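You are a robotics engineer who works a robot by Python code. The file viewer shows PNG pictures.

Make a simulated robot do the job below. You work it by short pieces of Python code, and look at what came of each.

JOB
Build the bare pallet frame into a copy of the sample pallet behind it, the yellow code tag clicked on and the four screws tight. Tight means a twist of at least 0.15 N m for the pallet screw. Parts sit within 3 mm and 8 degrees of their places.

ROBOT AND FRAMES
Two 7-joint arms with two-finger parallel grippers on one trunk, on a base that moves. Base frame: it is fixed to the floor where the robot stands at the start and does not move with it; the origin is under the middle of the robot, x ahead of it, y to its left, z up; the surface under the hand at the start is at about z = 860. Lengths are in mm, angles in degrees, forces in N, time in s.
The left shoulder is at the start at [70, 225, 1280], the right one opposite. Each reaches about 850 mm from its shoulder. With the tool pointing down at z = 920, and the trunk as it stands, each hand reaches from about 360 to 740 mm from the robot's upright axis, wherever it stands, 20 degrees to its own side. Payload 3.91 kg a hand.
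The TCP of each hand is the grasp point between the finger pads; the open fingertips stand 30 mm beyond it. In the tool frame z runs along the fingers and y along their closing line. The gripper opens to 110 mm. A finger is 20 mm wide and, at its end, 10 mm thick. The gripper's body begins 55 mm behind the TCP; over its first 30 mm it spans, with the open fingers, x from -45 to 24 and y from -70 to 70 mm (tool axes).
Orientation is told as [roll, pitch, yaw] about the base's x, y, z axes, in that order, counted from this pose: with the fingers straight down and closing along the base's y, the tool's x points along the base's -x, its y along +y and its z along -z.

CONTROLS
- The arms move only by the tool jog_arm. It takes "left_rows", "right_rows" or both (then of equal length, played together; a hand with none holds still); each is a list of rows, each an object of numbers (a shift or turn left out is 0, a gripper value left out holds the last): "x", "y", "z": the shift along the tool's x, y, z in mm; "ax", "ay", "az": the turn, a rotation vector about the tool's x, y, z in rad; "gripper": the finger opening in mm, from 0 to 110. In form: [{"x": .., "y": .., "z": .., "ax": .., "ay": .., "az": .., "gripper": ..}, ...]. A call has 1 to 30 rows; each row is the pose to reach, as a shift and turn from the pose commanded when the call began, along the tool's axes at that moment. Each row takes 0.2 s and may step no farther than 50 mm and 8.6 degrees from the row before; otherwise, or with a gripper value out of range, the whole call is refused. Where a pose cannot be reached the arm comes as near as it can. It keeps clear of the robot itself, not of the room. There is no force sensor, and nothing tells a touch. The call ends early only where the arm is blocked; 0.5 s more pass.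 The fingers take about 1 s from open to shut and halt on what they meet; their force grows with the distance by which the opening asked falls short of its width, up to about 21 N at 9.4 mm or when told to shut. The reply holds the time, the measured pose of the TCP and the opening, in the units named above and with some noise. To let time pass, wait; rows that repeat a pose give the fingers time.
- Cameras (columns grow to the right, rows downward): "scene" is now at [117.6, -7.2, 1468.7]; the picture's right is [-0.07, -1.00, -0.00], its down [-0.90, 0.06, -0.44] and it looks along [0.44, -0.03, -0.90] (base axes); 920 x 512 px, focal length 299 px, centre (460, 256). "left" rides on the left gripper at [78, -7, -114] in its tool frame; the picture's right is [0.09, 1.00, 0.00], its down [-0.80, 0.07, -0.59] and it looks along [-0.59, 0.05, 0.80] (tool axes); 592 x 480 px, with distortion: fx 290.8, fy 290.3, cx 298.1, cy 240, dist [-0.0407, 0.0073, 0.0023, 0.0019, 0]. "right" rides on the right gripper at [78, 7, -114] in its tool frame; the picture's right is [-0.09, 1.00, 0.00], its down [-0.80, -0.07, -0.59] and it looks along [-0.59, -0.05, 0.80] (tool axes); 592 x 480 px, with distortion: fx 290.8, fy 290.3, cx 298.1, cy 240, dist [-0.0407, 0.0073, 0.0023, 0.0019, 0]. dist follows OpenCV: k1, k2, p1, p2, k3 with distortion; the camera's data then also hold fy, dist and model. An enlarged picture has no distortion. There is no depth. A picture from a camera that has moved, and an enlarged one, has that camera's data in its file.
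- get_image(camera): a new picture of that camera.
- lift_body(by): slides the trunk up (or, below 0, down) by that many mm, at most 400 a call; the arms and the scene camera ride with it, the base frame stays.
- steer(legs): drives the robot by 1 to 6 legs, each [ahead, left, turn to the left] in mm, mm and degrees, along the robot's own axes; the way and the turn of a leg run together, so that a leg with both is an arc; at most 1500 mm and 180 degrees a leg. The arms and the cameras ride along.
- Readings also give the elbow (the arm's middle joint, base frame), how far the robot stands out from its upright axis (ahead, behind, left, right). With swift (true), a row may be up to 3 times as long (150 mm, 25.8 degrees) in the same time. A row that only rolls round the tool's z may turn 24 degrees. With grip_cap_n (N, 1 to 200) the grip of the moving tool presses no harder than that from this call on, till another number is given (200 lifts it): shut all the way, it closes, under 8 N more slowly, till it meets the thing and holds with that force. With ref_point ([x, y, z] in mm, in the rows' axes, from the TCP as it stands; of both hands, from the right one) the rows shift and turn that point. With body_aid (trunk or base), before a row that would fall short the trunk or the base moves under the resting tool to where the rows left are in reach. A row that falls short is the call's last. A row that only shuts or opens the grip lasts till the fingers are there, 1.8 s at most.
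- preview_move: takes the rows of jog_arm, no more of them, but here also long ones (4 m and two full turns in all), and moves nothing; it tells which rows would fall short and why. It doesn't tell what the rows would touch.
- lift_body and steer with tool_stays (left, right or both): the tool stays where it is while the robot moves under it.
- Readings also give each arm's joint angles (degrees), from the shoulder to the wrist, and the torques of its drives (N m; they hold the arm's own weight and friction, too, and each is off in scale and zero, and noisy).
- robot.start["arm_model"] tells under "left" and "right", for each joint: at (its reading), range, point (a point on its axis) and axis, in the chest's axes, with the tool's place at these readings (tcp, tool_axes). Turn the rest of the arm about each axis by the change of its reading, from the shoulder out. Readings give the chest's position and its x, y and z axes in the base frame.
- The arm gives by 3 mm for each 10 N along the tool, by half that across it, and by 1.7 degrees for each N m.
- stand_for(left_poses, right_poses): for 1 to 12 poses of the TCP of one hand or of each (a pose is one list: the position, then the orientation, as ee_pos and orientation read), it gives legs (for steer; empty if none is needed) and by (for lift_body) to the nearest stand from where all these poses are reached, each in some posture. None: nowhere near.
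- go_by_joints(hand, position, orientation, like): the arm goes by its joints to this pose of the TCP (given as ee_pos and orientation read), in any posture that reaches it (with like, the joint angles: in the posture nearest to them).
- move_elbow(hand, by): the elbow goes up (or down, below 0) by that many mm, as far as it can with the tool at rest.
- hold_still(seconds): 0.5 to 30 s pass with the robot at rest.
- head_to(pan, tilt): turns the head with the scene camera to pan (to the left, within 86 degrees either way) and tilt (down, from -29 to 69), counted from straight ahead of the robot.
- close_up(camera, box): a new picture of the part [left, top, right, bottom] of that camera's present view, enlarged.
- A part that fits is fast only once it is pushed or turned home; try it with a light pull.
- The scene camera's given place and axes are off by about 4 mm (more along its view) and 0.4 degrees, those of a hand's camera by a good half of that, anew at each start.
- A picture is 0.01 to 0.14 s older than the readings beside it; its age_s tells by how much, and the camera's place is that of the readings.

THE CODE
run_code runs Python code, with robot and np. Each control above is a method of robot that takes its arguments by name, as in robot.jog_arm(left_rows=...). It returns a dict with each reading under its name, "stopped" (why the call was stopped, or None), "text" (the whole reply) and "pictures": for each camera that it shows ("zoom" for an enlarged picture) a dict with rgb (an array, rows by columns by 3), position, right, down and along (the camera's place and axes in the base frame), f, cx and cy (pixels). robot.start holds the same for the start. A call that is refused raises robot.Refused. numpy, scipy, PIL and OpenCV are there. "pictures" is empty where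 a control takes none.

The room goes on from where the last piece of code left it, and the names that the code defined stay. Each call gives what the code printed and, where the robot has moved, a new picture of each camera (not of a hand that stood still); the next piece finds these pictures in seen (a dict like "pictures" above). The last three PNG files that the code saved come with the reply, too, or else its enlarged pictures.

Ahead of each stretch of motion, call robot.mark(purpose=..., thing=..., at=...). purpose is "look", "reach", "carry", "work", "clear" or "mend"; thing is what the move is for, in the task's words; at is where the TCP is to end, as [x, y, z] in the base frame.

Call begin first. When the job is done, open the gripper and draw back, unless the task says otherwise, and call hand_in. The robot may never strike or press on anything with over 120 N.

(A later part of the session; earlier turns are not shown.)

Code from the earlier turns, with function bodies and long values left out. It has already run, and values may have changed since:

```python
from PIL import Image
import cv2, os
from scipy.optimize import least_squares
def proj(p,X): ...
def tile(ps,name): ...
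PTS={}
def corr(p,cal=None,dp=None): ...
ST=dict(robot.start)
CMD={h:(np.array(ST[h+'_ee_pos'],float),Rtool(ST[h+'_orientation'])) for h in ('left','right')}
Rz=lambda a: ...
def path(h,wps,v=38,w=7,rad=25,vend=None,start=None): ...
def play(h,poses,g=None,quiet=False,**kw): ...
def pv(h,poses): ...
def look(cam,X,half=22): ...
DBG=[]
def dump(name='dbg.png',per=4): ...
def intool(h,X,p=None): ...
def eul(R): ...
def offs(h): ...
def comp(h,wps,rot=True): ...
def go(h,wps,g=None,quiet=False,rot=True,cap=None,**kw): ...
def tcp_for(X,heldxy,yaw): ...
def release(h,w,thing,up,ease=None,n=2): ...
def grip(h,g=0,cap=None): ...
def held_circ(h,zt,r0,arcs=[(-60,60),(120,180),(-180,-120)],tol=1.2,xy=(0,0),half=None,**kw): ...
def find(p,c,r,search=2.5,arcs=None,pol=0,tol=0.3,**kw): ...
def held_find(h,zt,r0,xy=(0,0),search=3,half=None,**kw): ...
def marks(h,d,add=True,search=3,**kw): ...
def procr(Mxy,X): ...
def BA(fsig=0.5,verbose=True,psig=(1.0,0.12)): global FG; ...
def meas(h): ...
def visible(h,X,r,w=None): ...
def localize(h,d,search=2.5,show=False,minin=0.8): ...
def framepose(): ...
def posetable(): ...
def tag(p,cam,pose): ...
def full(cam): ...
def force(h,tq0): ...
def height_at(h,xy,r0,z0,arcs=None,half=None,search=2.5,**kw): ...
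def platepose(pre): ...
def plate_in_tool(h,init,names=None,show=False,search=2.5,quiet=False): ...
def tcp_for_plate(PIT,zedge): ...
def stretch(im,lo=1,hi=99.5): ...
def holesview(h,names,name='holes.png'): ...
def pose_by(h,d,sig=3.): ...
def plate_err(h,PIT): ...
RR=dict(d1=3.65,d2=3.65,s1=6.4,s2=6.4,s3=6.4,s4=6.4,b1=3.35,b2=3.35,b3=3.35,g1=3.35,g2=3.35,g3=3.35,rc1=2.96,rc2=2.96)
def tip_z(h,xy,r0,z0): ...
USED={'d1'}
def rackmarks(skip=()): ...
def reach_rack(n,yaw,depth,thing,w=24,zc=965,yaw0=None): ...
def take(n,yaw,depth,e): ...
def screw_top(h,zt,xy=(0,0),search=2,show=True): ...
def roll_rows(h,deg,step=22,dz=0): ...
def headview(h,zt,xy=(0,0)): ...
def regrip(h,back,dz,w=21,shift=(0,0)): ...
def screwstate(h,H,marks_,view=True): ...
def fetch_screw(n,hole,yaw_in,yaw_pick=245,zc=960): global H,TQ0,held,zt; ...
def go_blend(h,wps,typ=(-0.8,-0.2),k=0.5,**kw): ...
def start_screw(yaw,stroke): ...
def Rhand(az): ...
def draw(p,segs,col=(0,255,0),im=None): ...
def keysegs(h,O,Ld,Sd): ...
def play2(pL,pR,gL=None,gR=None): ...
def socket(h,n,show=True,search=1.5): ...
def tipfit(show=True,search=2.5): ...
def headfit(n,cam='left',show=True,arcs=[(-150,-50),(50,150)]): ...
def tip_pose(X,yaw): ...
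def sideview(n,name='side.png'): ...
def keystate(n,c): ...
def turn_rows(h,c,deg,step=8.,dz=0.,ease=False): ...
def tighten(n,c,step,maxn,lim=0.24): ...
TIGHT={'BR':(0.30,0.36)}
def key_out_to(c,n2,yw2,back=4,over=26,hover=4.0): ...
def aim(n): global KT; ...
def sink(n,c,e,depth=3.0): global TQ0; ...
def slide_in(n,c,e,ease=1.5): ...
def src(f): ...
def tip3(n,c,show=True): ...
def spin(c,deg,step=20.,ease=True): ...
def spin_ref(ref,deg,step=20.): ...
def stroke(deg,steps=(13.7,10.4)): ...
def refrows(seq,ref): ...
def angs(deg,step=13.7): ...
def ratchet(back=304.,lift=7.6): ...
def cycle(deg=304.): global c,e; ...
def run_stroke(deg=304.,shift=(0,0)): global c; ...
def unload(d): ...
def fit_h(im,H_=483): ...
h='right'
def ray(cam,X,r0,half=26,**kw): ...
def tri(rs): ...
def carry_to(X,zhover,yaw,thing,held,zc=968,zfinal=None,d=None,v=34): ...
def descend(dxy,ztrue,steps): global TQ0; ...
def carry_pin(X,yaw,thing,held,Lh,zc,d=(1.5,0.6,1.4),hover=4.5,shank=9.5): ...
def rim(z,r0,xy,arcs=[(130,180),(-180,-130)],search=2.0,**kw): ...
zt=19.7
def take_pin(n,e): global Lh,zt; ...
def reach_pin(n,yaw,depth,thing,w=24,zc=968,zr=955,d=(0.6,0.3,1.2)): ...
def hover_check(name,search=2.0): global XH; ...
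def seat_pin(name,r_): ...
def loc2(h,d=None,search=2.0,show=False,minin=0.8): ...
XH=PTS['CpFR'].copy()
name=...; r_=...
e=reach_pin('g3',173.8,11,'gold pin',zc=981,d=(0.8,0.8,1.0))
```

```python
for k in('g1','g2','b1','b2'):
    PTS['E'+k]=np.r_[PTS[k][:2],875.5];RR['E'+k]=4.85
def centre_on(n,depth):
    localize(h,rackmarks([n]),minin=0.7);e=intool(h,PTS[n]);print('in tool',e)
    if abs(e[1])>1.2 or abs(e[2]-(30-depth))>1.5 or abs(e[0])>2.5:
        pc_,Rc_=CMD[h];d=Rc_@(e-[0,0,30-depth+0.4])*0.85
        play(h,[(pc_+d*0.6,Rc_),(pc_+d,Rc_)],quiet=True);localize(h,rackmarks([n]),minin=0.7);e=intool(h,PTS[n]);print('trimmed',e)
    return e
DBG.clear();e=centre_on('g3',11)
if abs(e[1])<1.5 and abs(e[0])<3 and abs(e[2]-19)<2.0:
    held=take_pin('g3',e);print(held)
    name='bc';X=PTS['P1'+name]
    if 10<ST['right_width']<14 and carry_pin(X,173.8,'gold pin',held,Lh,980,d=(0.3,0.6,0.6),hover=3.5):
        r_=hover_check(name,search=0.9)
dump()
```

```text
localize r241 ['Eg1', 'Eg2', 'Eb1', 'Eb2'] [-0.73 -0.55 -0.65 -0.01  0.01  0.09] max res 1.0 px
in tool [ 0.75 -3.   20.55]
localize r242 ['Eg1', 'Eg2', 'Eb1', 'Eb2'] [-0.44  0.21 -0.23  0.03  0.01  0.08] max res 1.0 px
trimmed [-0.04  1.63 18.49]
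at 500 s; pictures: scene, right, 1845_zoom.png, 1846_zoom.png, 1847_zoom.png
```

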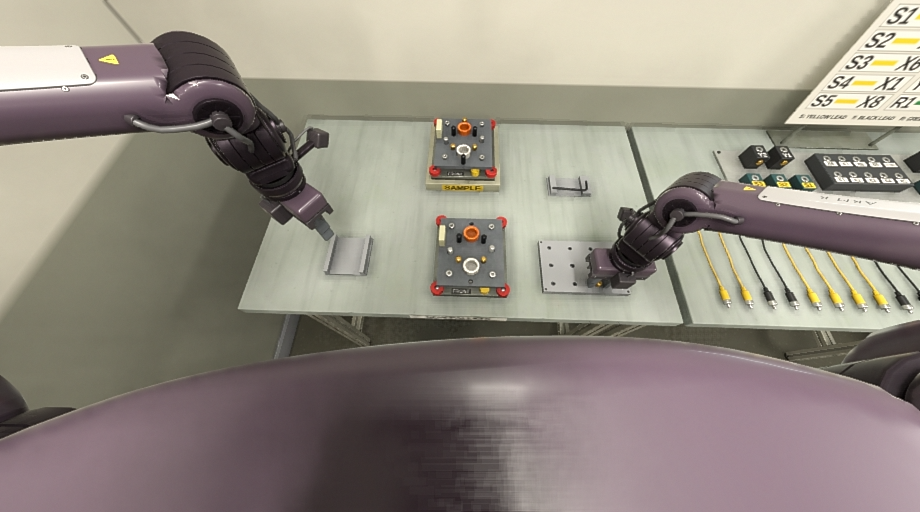

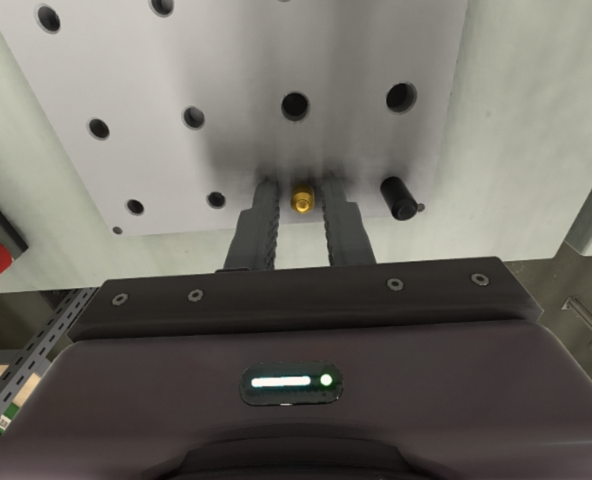

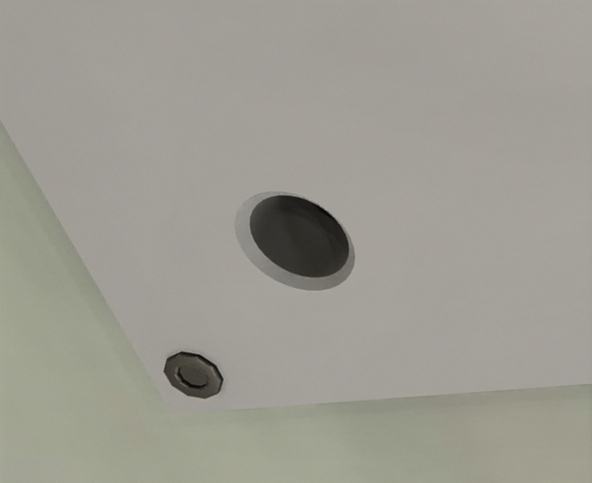

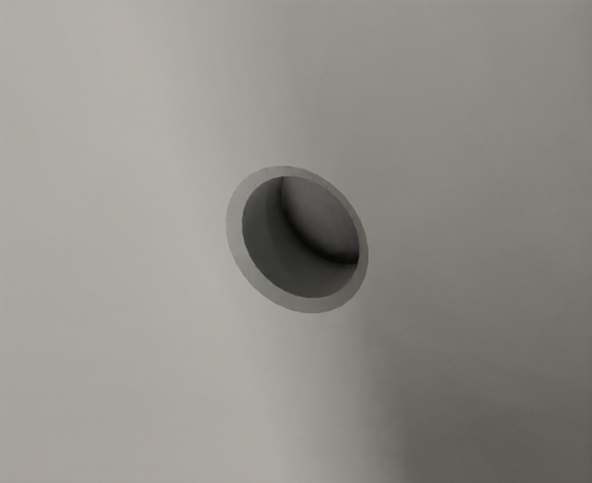

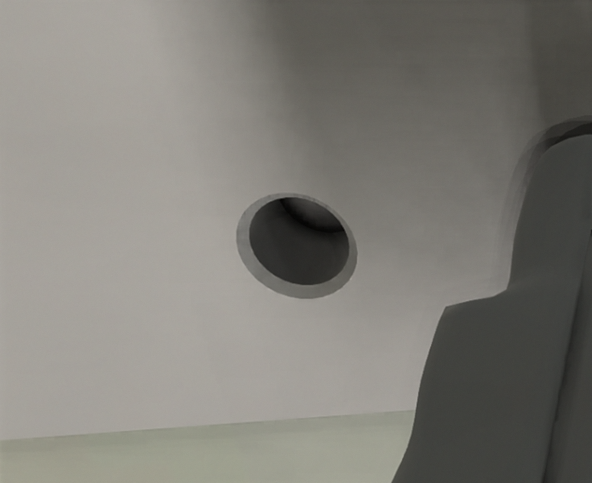

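```python
def take_pin(n,e):
    global zt,Lh
    pc_,Rc_=CMD[h]
    if abs(e[1])>0.9:
        q_=pc_+Rc_@np.array([0,e[1]*0.7,0]);play(h,[(q_,Rc_),(q_,Rc_)],g={1:0},quiet=True)
    else:grip(h)
    print('width',ST['right_width']);USED.add(n);localize(h,rackmarks([n]),minin=0.7)
    x=intool(h,PTS[n]);zt=float(x[2]);Lh=PTS[n][2]-876.5;r_=rim(zt+Lh,6.5,(x[0],0),arcs=[(125,180),(-180,-125)],search=1.5);print('by map',x)
    return np.array([(r_[0]*2+x[0])/3,r_[1],zt])
DBG.clear();held=take_pin('g3',e);print(held)
name='bc';X=PTS['P1'+name]
if 10<ST['right_width']<14 and carry_pin(X,173.8,'gold pin',held,Lh,980,d=(0.3,0.6,0.6),hover=3.5):
    r_=hover_check(name,search=0.9)
dump()
```

```text
width 11.7
localize r243 ['Eg1', 'Eg2', 'Eb1', 'Eb2'] [-0.19 -0.75 -0.64 -0.02  0.    0.04] max res 0.8 px
rim z 32.6 r 6.5 [-0.12  0.03] inl 0.68
by map [-0.22  0.85 18.81]
[-0.15  0.03 18.81]
loc r244 ['HBR'] [-0.14 -0.02  0.09 -0.    0.01 -0.  ] max res 0.1 px
right t 505.7 true [ 488.88 -165.83  948.28] [  0.08  -0.09 173.49] w 11.7 | true-cmd [ 0.57 -0.69  1.76] [-0.07  0.1  -0.31] | read-cmd [ 1.09 -1.06  1.18] 
    q [88.7, 16.1, -112.8, 79.1, -66.9, 2.7, -19.8] tq [19.56, 0.67, 6.36, -0.76, 0.0, 0.15, -0.04] chest z 1338.5 stopped None
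hole in tool by map [-0.49 -1.29 47.75]
rim z 32.6 r 6.5 [-0.07 -0.04] inl 0.67
hole edge [0.55 0.33] inl 0.94 in tool [ 0.01 -1.68 46.75]
at 506 s; pictures: scene, right, side.png, dbg.png
```

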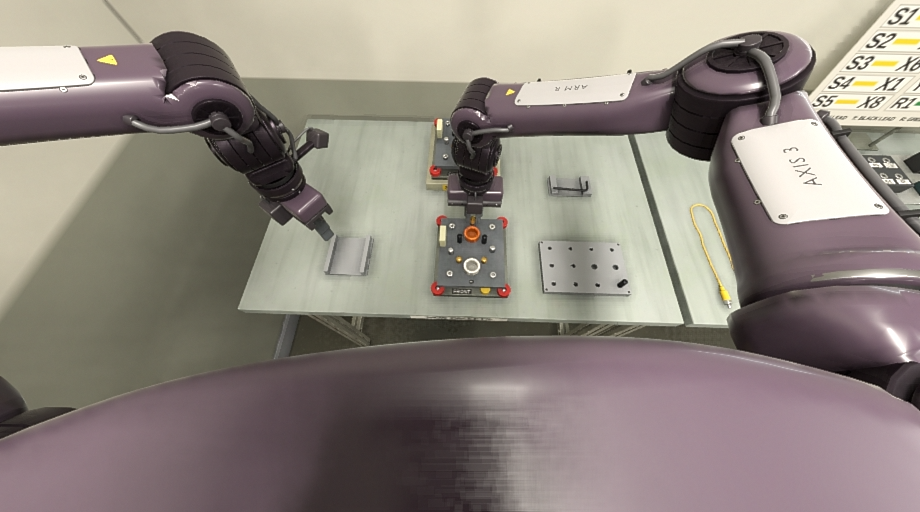

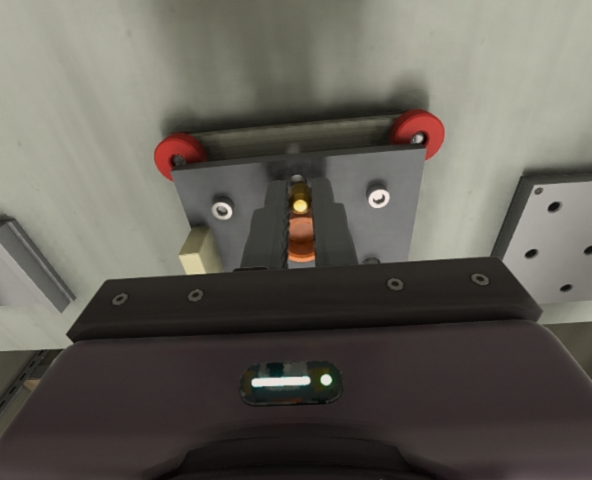

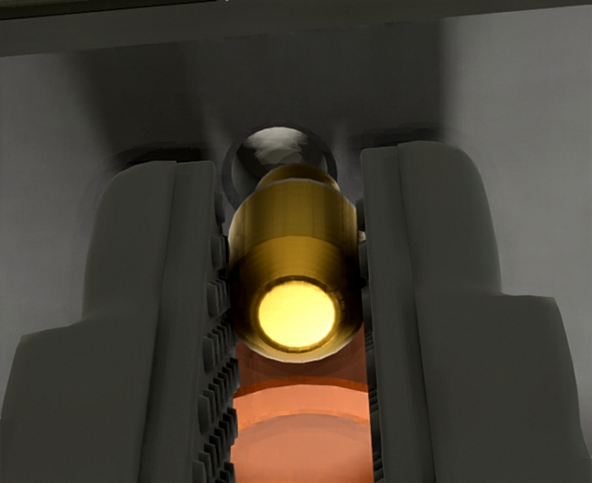

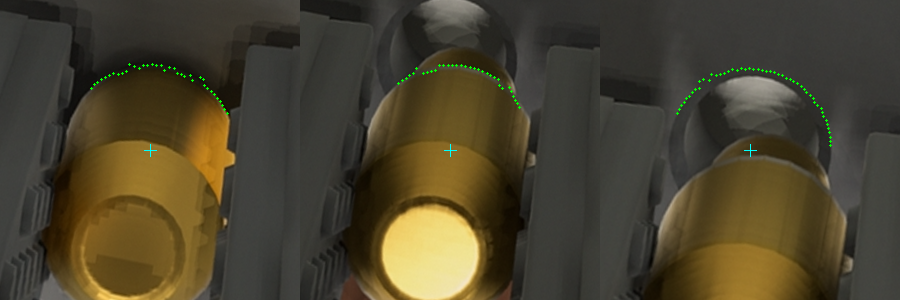

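```python
XH=XH+[0,-0.65,0]
DBG.clear();seat_pin(name,r_)
```

```text
trim [ 0.3   0.99 -6.14]
loc r245 ['HBR'] [-0.11 -0.16  0.11 -0.01  0.01  0.  ] max res 0.1 px
F [-0.98 -2.5   9.1 ] held up [0.23 0.99 2.6 ] hole in tool [-0.86  0.83 32.99] shoulder was at 32.6
right t 507.1 true [ 489.41 -163.85  934.52] [ -0.05  -0.01 173.55] w 11.7 | true-cmd [0.8  0.3  4.36] [ 0.05  0.   -0.25] | read-cmd [ 1.89 -0.35  3.24] 
    q [87.1, 15.0, -113.5, 76.9, -65.6, 2.2, -20.6] tq [15.92, -0.54, 5.0, -0.62, 0.34, 0.08, -0.04] chest z 1338.7 stopped None
rim z 33.0 r 6.5 [-0.42  0.06] inl 0.61
at 507 s; pictures: scene, right, side.png
```

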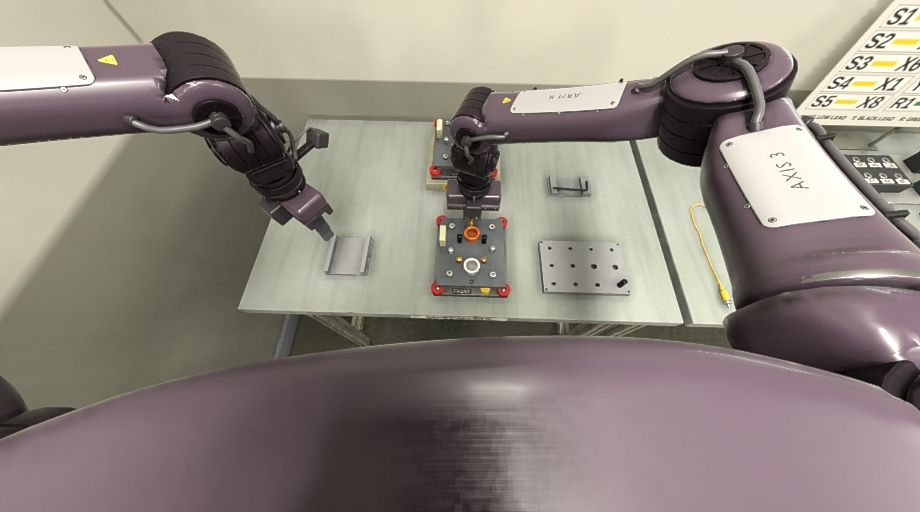

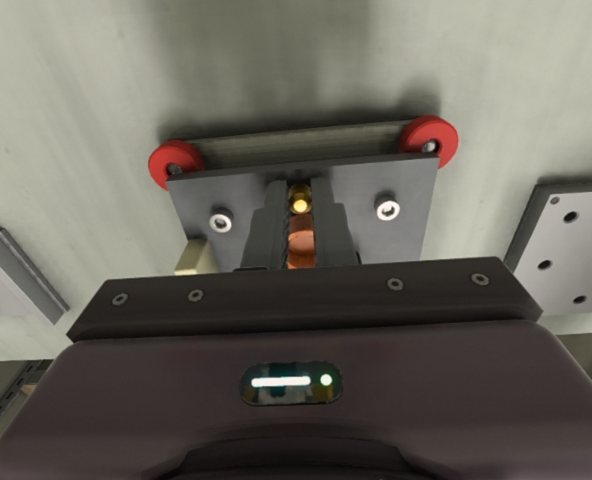

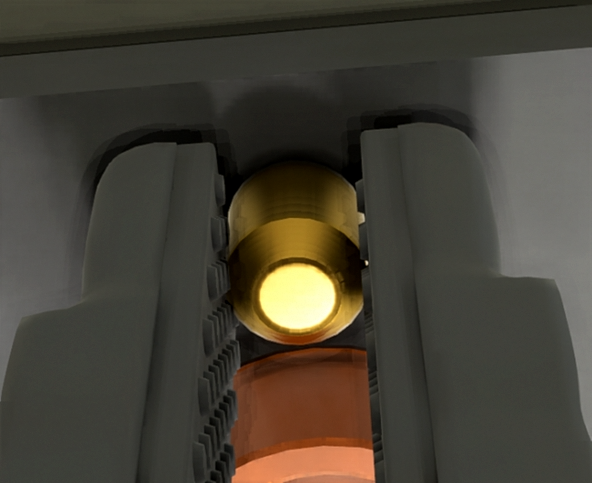

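```python
PTS['Eg3']=np.r_[PTS['g3'][:2],875.5];RR['Eg3']=4.85
release(h,24,'gold pin',up=32,ease=2.2)
DBG.clear();e=reach_pin('b3',173.8,18,'black pin',zc=976,d=(0.2,-1.0,1.8))
if e is not None and abs(e[1])<2.2 and abs(e[0])<3 and abs(e[2]-12)<2.5:
    held=take_pin('b3',e);print(held)
    name='fc';X=PTS['P1'+name]
    if 10<ST['right_width']<14 and carry_pin(X,173.8,'black pin',held,Lh,976,d=(0.6,0.3,1.4),hover=3.5):
        r_=hover_check(name,search=0.9)
dump()
```

```text
localize r247 ['Eg1', 'Eg2', 'Eb1', 'Eb2', 'Eg3'] [-0.62 -0.7   0.43 -0.    0.    0.12] max res 1.8 px
right t 512.4 true [ 314.03 -486.7   915.77] [  0.06  -0.02 173.56] w 23.6 | true-cmd [ 0.81 -0.2   0.87] [-0.06  0.03 -0.24] | read-cmd [ 1.98  0.2  -0.3 ] 
    q [88.8, 81.9, -122.5, 111.8, -58.1, -12.3, -57.2] tq [8.29, 0.3, 6.05, 1.68, -0.12, 0.11, 0.03] chest z 1342.2 stopped None
b3 in tool [-0.51  0.85 11.37]
rim z 39.3 r 6.5 [-0.83  1.52] inl 0.89
width 11.5
localize r248 ['Eg1', 'Eg2', 'Eb1', 'Eb2', 'Eg3'] [ 0.06 -0.5  -0.02  0.   -0.03  0.13] max res 1.7 px
rim z 39.3 r 6.5 [-1.14  0.1 ] inl 0.92
by map [-0.68 -0.   11.4 ]
[-0.99  0.1  11.4 ]
loc r249 ['HFR', 'HFL'] [ 0.15 -0.31 -0.93 -0.03 -0.02 -0.02] max res 0.5 px
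right t 517.6 true [ 339.97 -147.16  952.77] [  0.19  -0.12 173.52] w 11.7 | true-cmd [0.24 1.48 0.37] [-0.17  0.14 -0.28] | read-cmd [0.47 1.43 0.5 ] 
    q [86.1, 21.7, -110.3, 109.8, -70.6, -10.9, 3.2] tq [15.56, 0.7, 6.8, 1.52, -0.14, -0.05, 0.04] chest z 1340.8 stopped None
hole in tool by map [-0.38  1.06 52.25]
rim z 39.3 r 6.5 [-0.78  0.  ] inl 0.79
hole edge [ 0.29 -0.36] inl 0.82 in tool [-0.05  1.39 51.25]
at 518 s; pictures: scene, right, side.png, dbg.png
```

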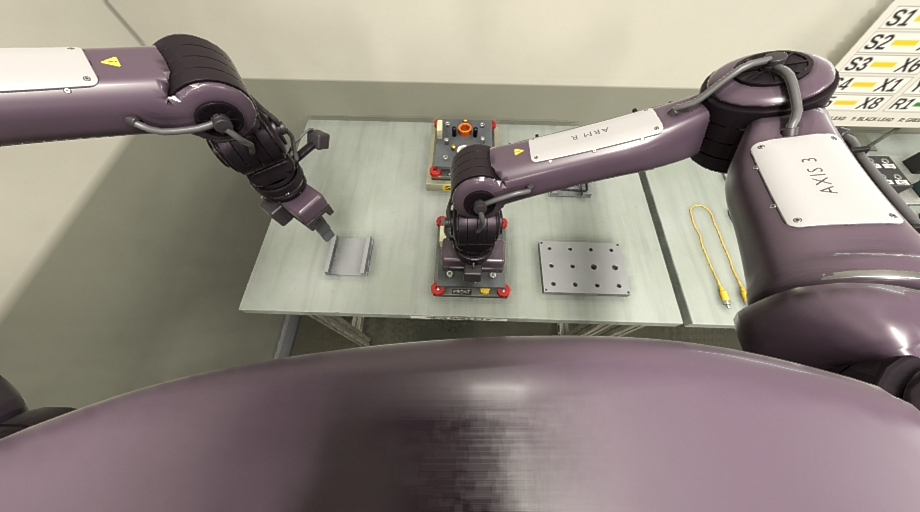

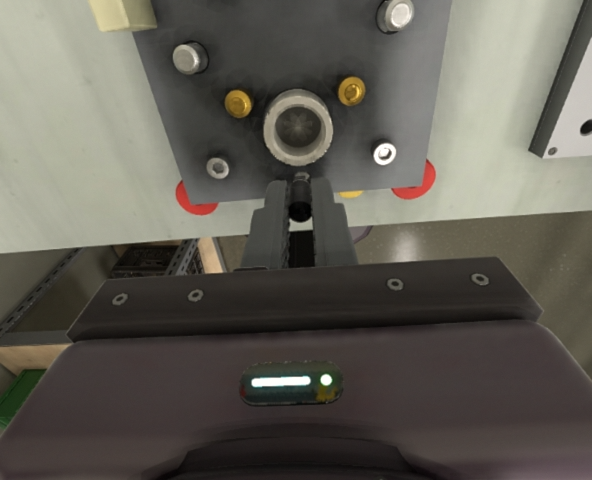

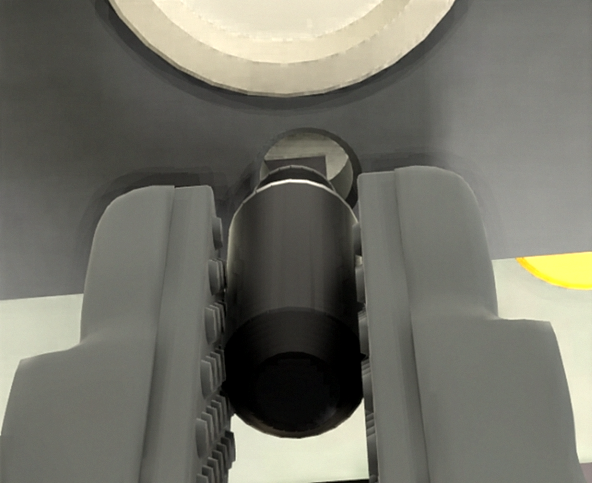

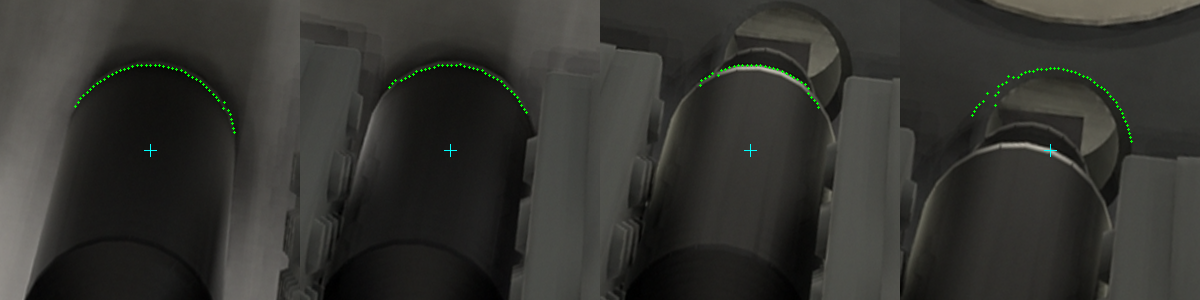

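```python
XH=(XH+PTS['Cfc'])/2+[0,0.1,0]
DBG.clear();seat_pin(name,r_)
```

```text
trim [ 0.52 -1.16 -3.94]
loc r250 ['HFR', 'HFL'] [-0.25 -0.02 -0.36 -0.02  0.01 -0.03] max res 0.5 px
F [-1.05 -1.87  7.8 ] held up [-0.12 -0.26  0.98] hole in tool [-0.92 -0.2  38.06] shoulder was at 39.3
right t 519.0 true [ 340.36 -148.57  939.58] [  0.12  -0.2  173.5 ] w 11.7 | true-cmd [0.12 1.22 1.35] [-0.1   0.21 -0.3 ] | read-cmd [ 1.56 -0.01  0.57] 
    q [84.7, 21.5, -111.4, 108.2, -69.2, -12.1, 1.7] tq [13.64, 0.3, 5.63, 0.77, 0.17, -0.21, -0.05] chest z 1340.9 stopped None
rim z 38.1 r 6.5 [-0.28 -0.19] inl 0.94
at 519 s; pictures: scene, right, side.png
```

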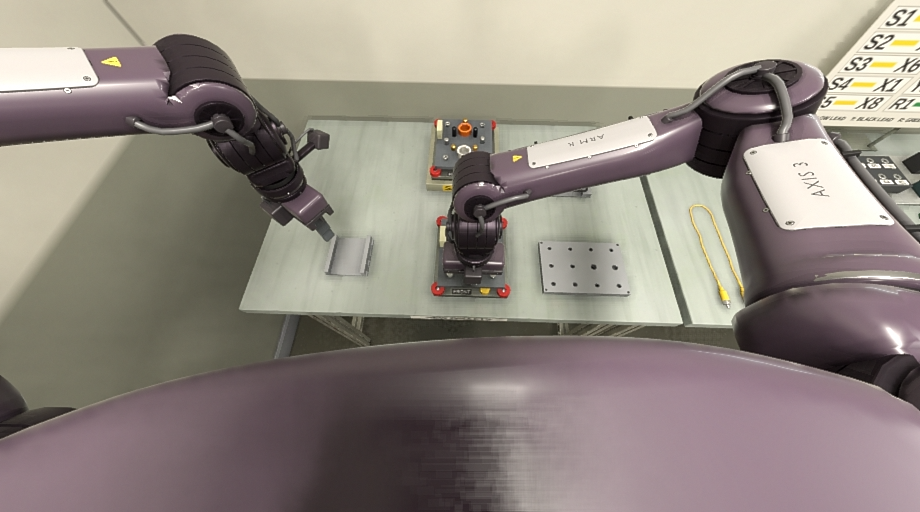

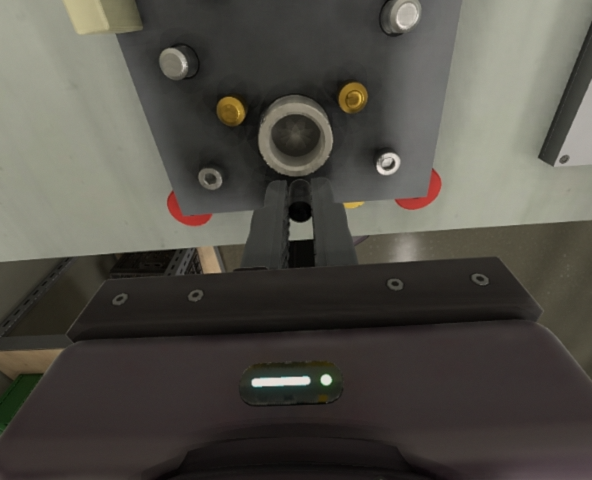

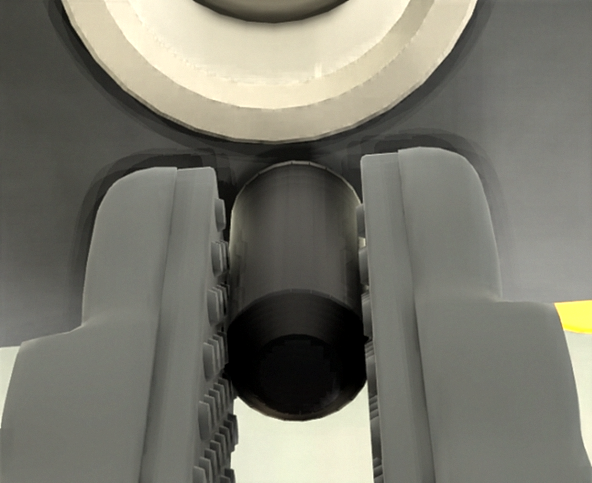

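```python
release(h,30,'black pin',up=100,ease=1.5)
robot.mark(purpose='clear',thing='pallet',at=[400.,-370.,1050.])
pc_,Rc_=CMD[h]
ps=path(h,[(pc_[0],pc_[1],1000,Rc_),(400,-370,1050,Rc_)],v=34,rad=28);print(pv(h,ps));play(h,ps)
za=look('scene',np.array([732,-164,930.]),88);zb=look('scene',np.array([410,-157,900.]),108)
tile([za['rgb'][:,170:750],zb['rgb'][:,170:750]],'cmp.png')
```

```text
every row is in reach
right t 523.3 true [ 400.02 -368.15 1050.93] [  0.06  -0.13 173.53] w 29.6 | true-cmd [0.02 1.85 0.93] [-0.04  0.13 -0.27] | read-cmd [ 0.9  1.9 -0.7] 
    q [110.3, 59.2, -119.6, 115.3, -74.8, 4.0, -29.8] tq [12.88, -2.41, 6.8, -0.91, 0.01, -0.02, 0.04] chest z 1339.1 stopped None
at 523 s; pictures: scene, right, cmp.png
```

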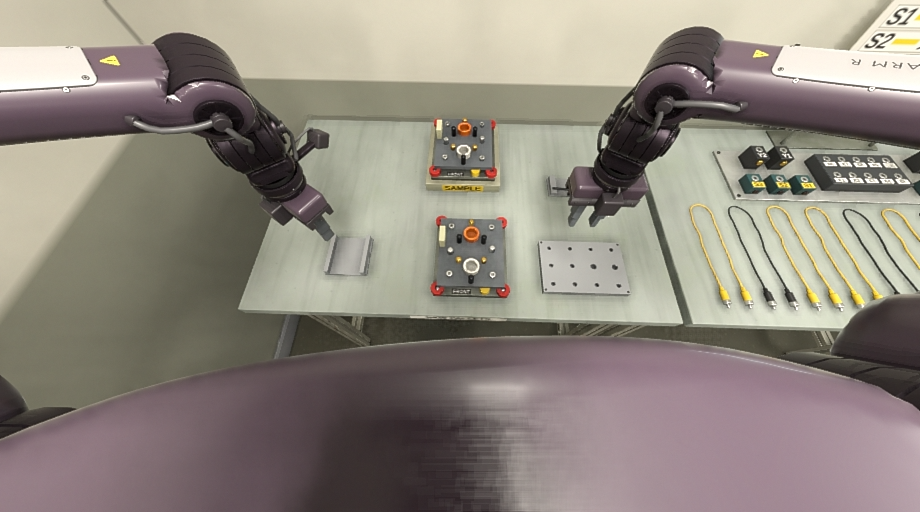

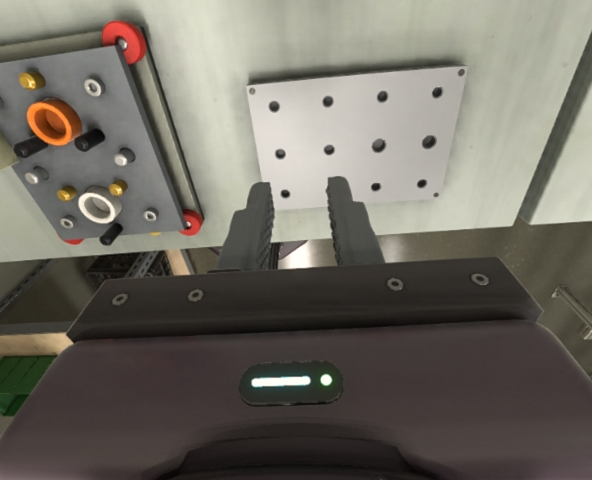

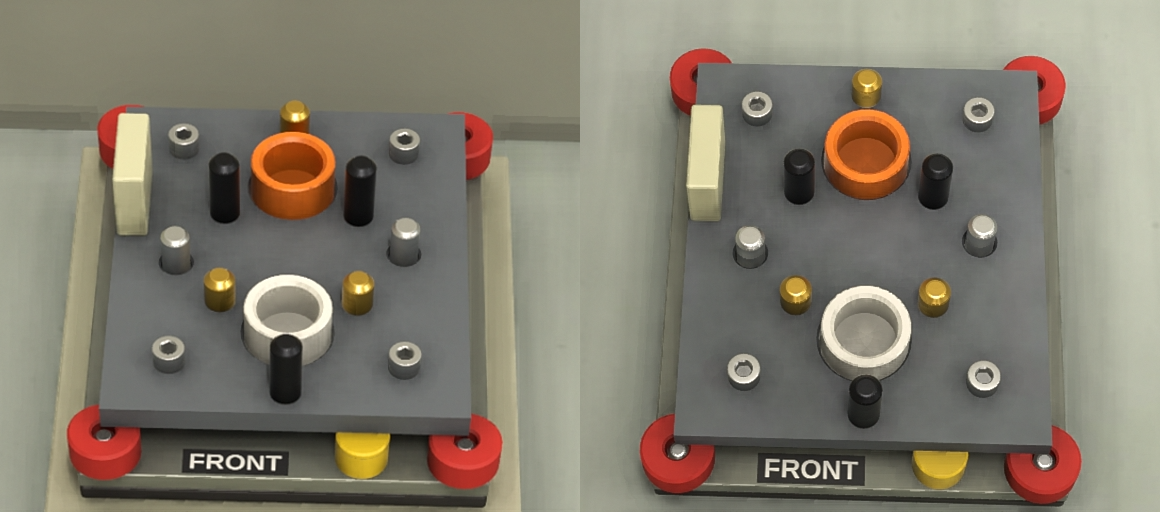

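```python
DBG.clear()
LAY={'BL':(62,48),'BR':(62,-48),'FL':(-62,48),'FR':(-62,-48)}
PARTS={'bc':((73,0),13.8,3.5),'pFL':((-27.5,28.6),13.8,3.5),'pFR':((-27.5,-28.6),13.8,3.5),'pBL':((23.5,28.6),27.9,3.5),'pBR':((23.5,-28.6),27.9,3.5),'fc':((-77,0),27.9,3.5),
 'dL':((-6,48),14.5,3.65),'dR':((2,-48),14.5,3.65),'bushB':((40,0),13.8,18.05),'bushF':((-44,0),13.8,18.05)}
def W(P,xy,z):return np.array([P[0],P[1],P[2]])+Rz(P[3])@np.array([xy[0],xy[1],z])
def survey(cam,P0,search=4):
    P=np.array(P0,float)
    for it in range(2):
        ob=[]
        for k,xy in LAY.items():
            Y=W(P,xy,7.5)
            try:
                q=look(cam,Y,14);c_,r_,i_=find(q,Y,6.45,arcs=[(-100,100)],search=search if it==0 else 1.0,fixr=True,pol=-1,show=False);ob.append((corr(q),xy,proj(corr(q),c_)))
            except Exception as ex:print(k,'not seen')
        s=least_squares(lambda x:np.concatenate([proj(q,W(x,xy,7.5))-uv for q,xy,uv in ob]),P,loss='soft_l1');P=s.x
    print(cam,'pose',P,'res',np.abs(s.fun).max());return P
PM_=survey('scene',(416.1,-156.8,901.5,-6.2));PS_=survey('scene',(732,-164,930,-6.2),search=6)
def overlay(cam,P,half,name):
    q=look(cam,W(P,(0,0),5),half);qq=corr(q);im=cv2.resize(q['rgb'],None,fx=2,fy=2,interpolation=cv2.INTER_CUBIC)
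    def ring(Y,r,col):
        pts=np.array([proj(qq,Y+[r*np.cos(a),r*np.sin(a),0]) for a in np.linspace(0,2*np.pi,48)])*2+0.5
        cv2.polylines(im,[np.int32(pts*16)],True,col,1,cv2.LINE_AA,4)
    for k,(xy,z,r) in PARTS.items():ring(W(P,xy,z),r,(0,255,0))
    for k,xy in LAY.items():ring(W(P,xy,7.5),6.45,(0,255,255))
    Image.fromarray(im[:,380:1460]).save(name)
overlay('scene',PM_,88,'mine.png');overlay('scene',PS_,72,'sample.png')
```

```text
scene pose [ 415.87 -155.74  902.07   -6.08] res 0.23049690541802192
scene pose [ 732.66 -164.48  930.63   -6.11] res 0.27036436228490857
at 523 s; pictures: mine.png, sample.png
```

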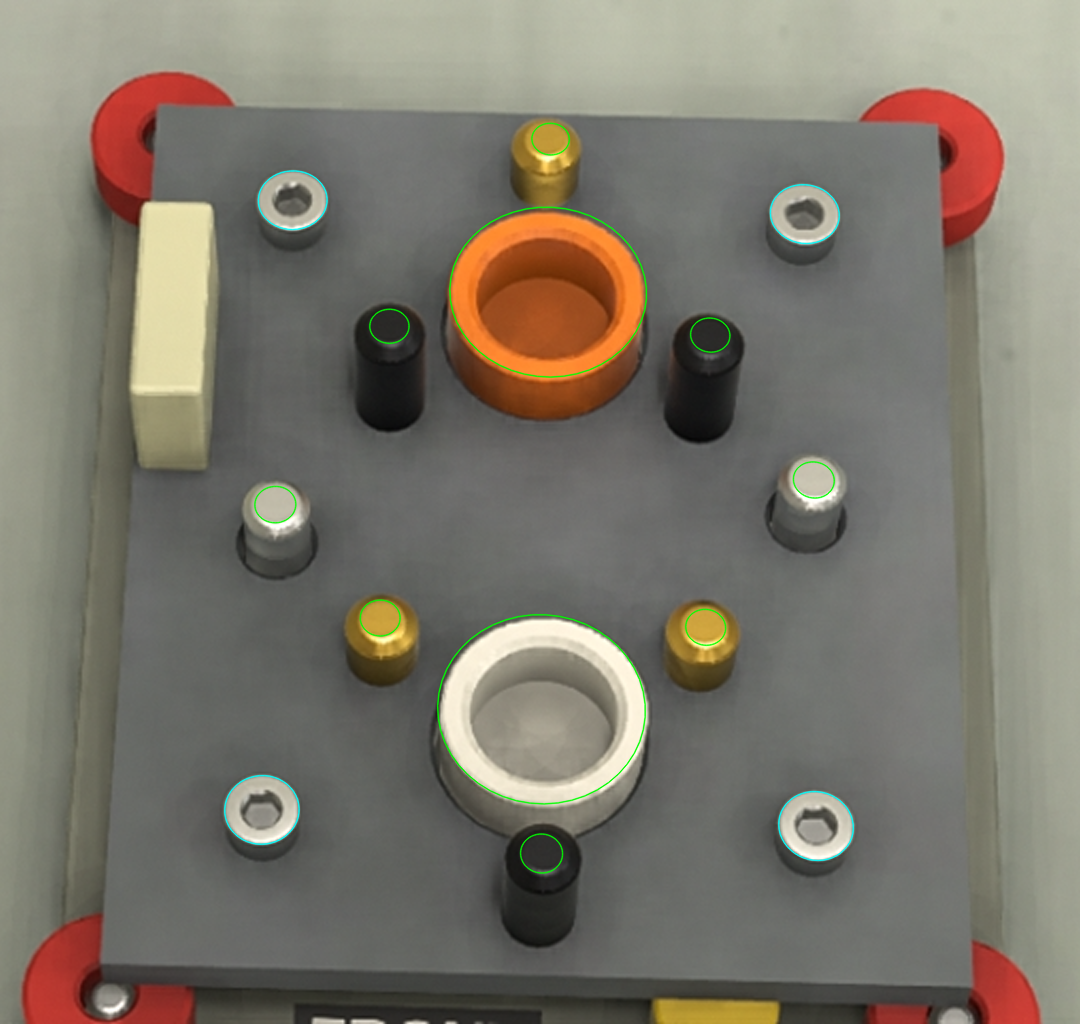

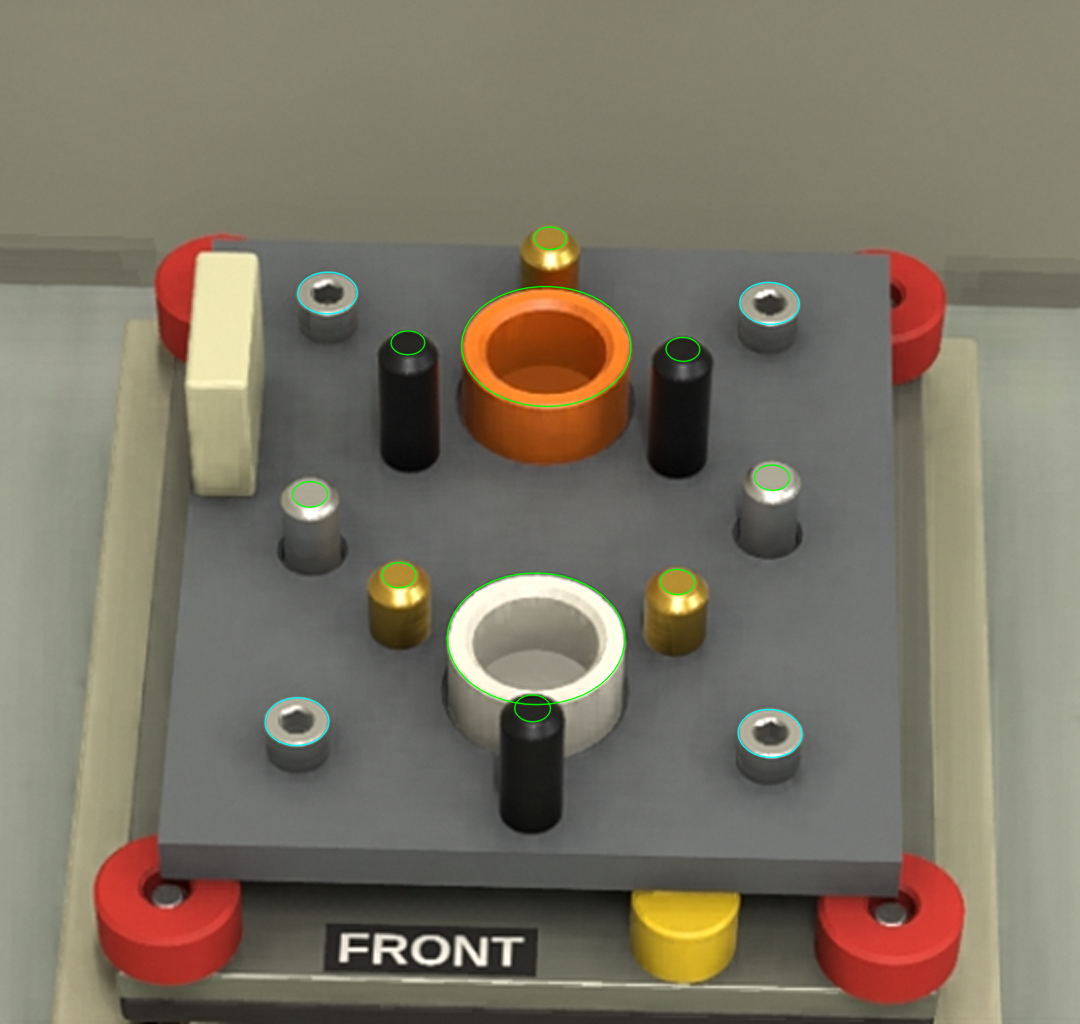

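```python
a=look('scene',W(PM_,(-90,0),-20),48);b=look('scene',W(PS_,(-90,0),-20),40);k_=look('scene',np.array([595,-440,876.]),50)
Image.fromarray(np.vstack([a['rgb'][100:430],b['rgb'][100:430]])).save('front.png');Image.fromarray(k_['rgb']).save('key.png')
r_=look('right',W(PM_,(0,-40),-5),95);Image.fromarray(r_['rgb']).save('side.png')
print(TIGHT,ST['left_width'],ST['right_width'])
```

```text
{'BR': (0.3, 0.36), 'FR': (0.31, 0.37), 'FL': (0.23, 0.49), 'BL': (0.27, 0.52)} 30.6 29.6
at 523 s; pictures: front.png, key.png, side.png
```

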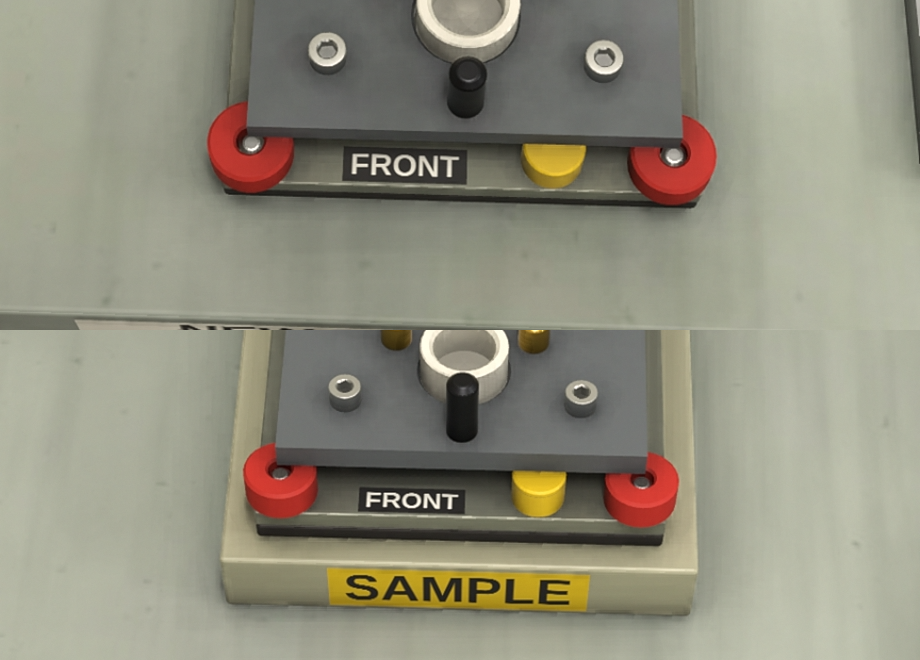

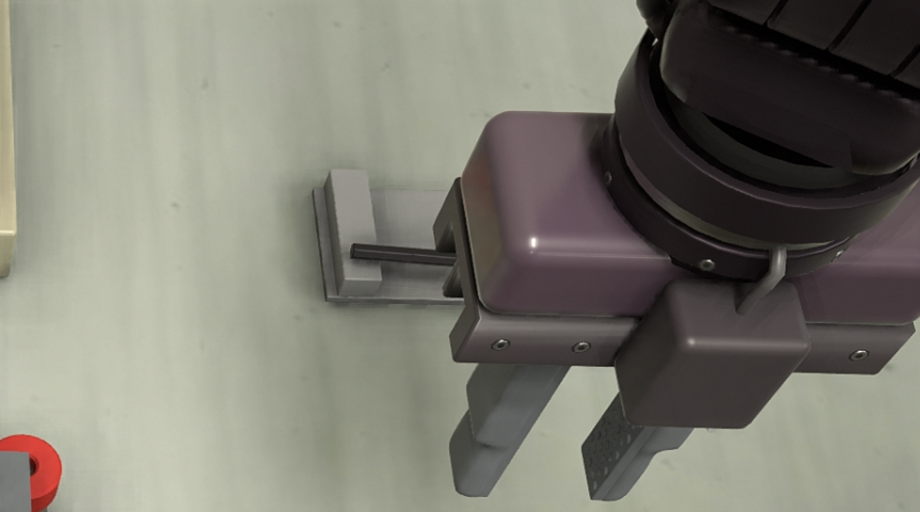

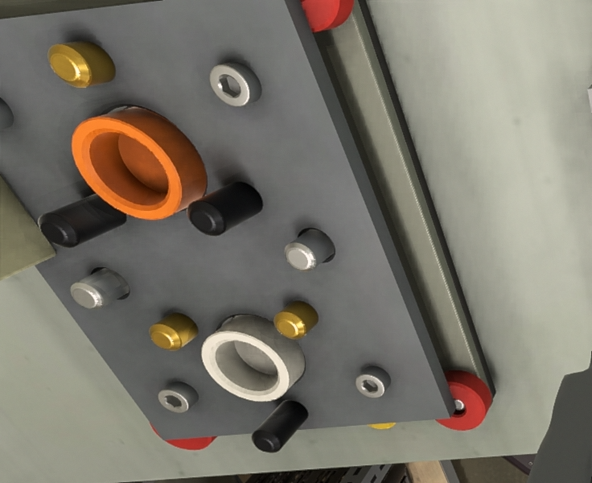

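Request:
hand_in()

```text
Handed in.
```

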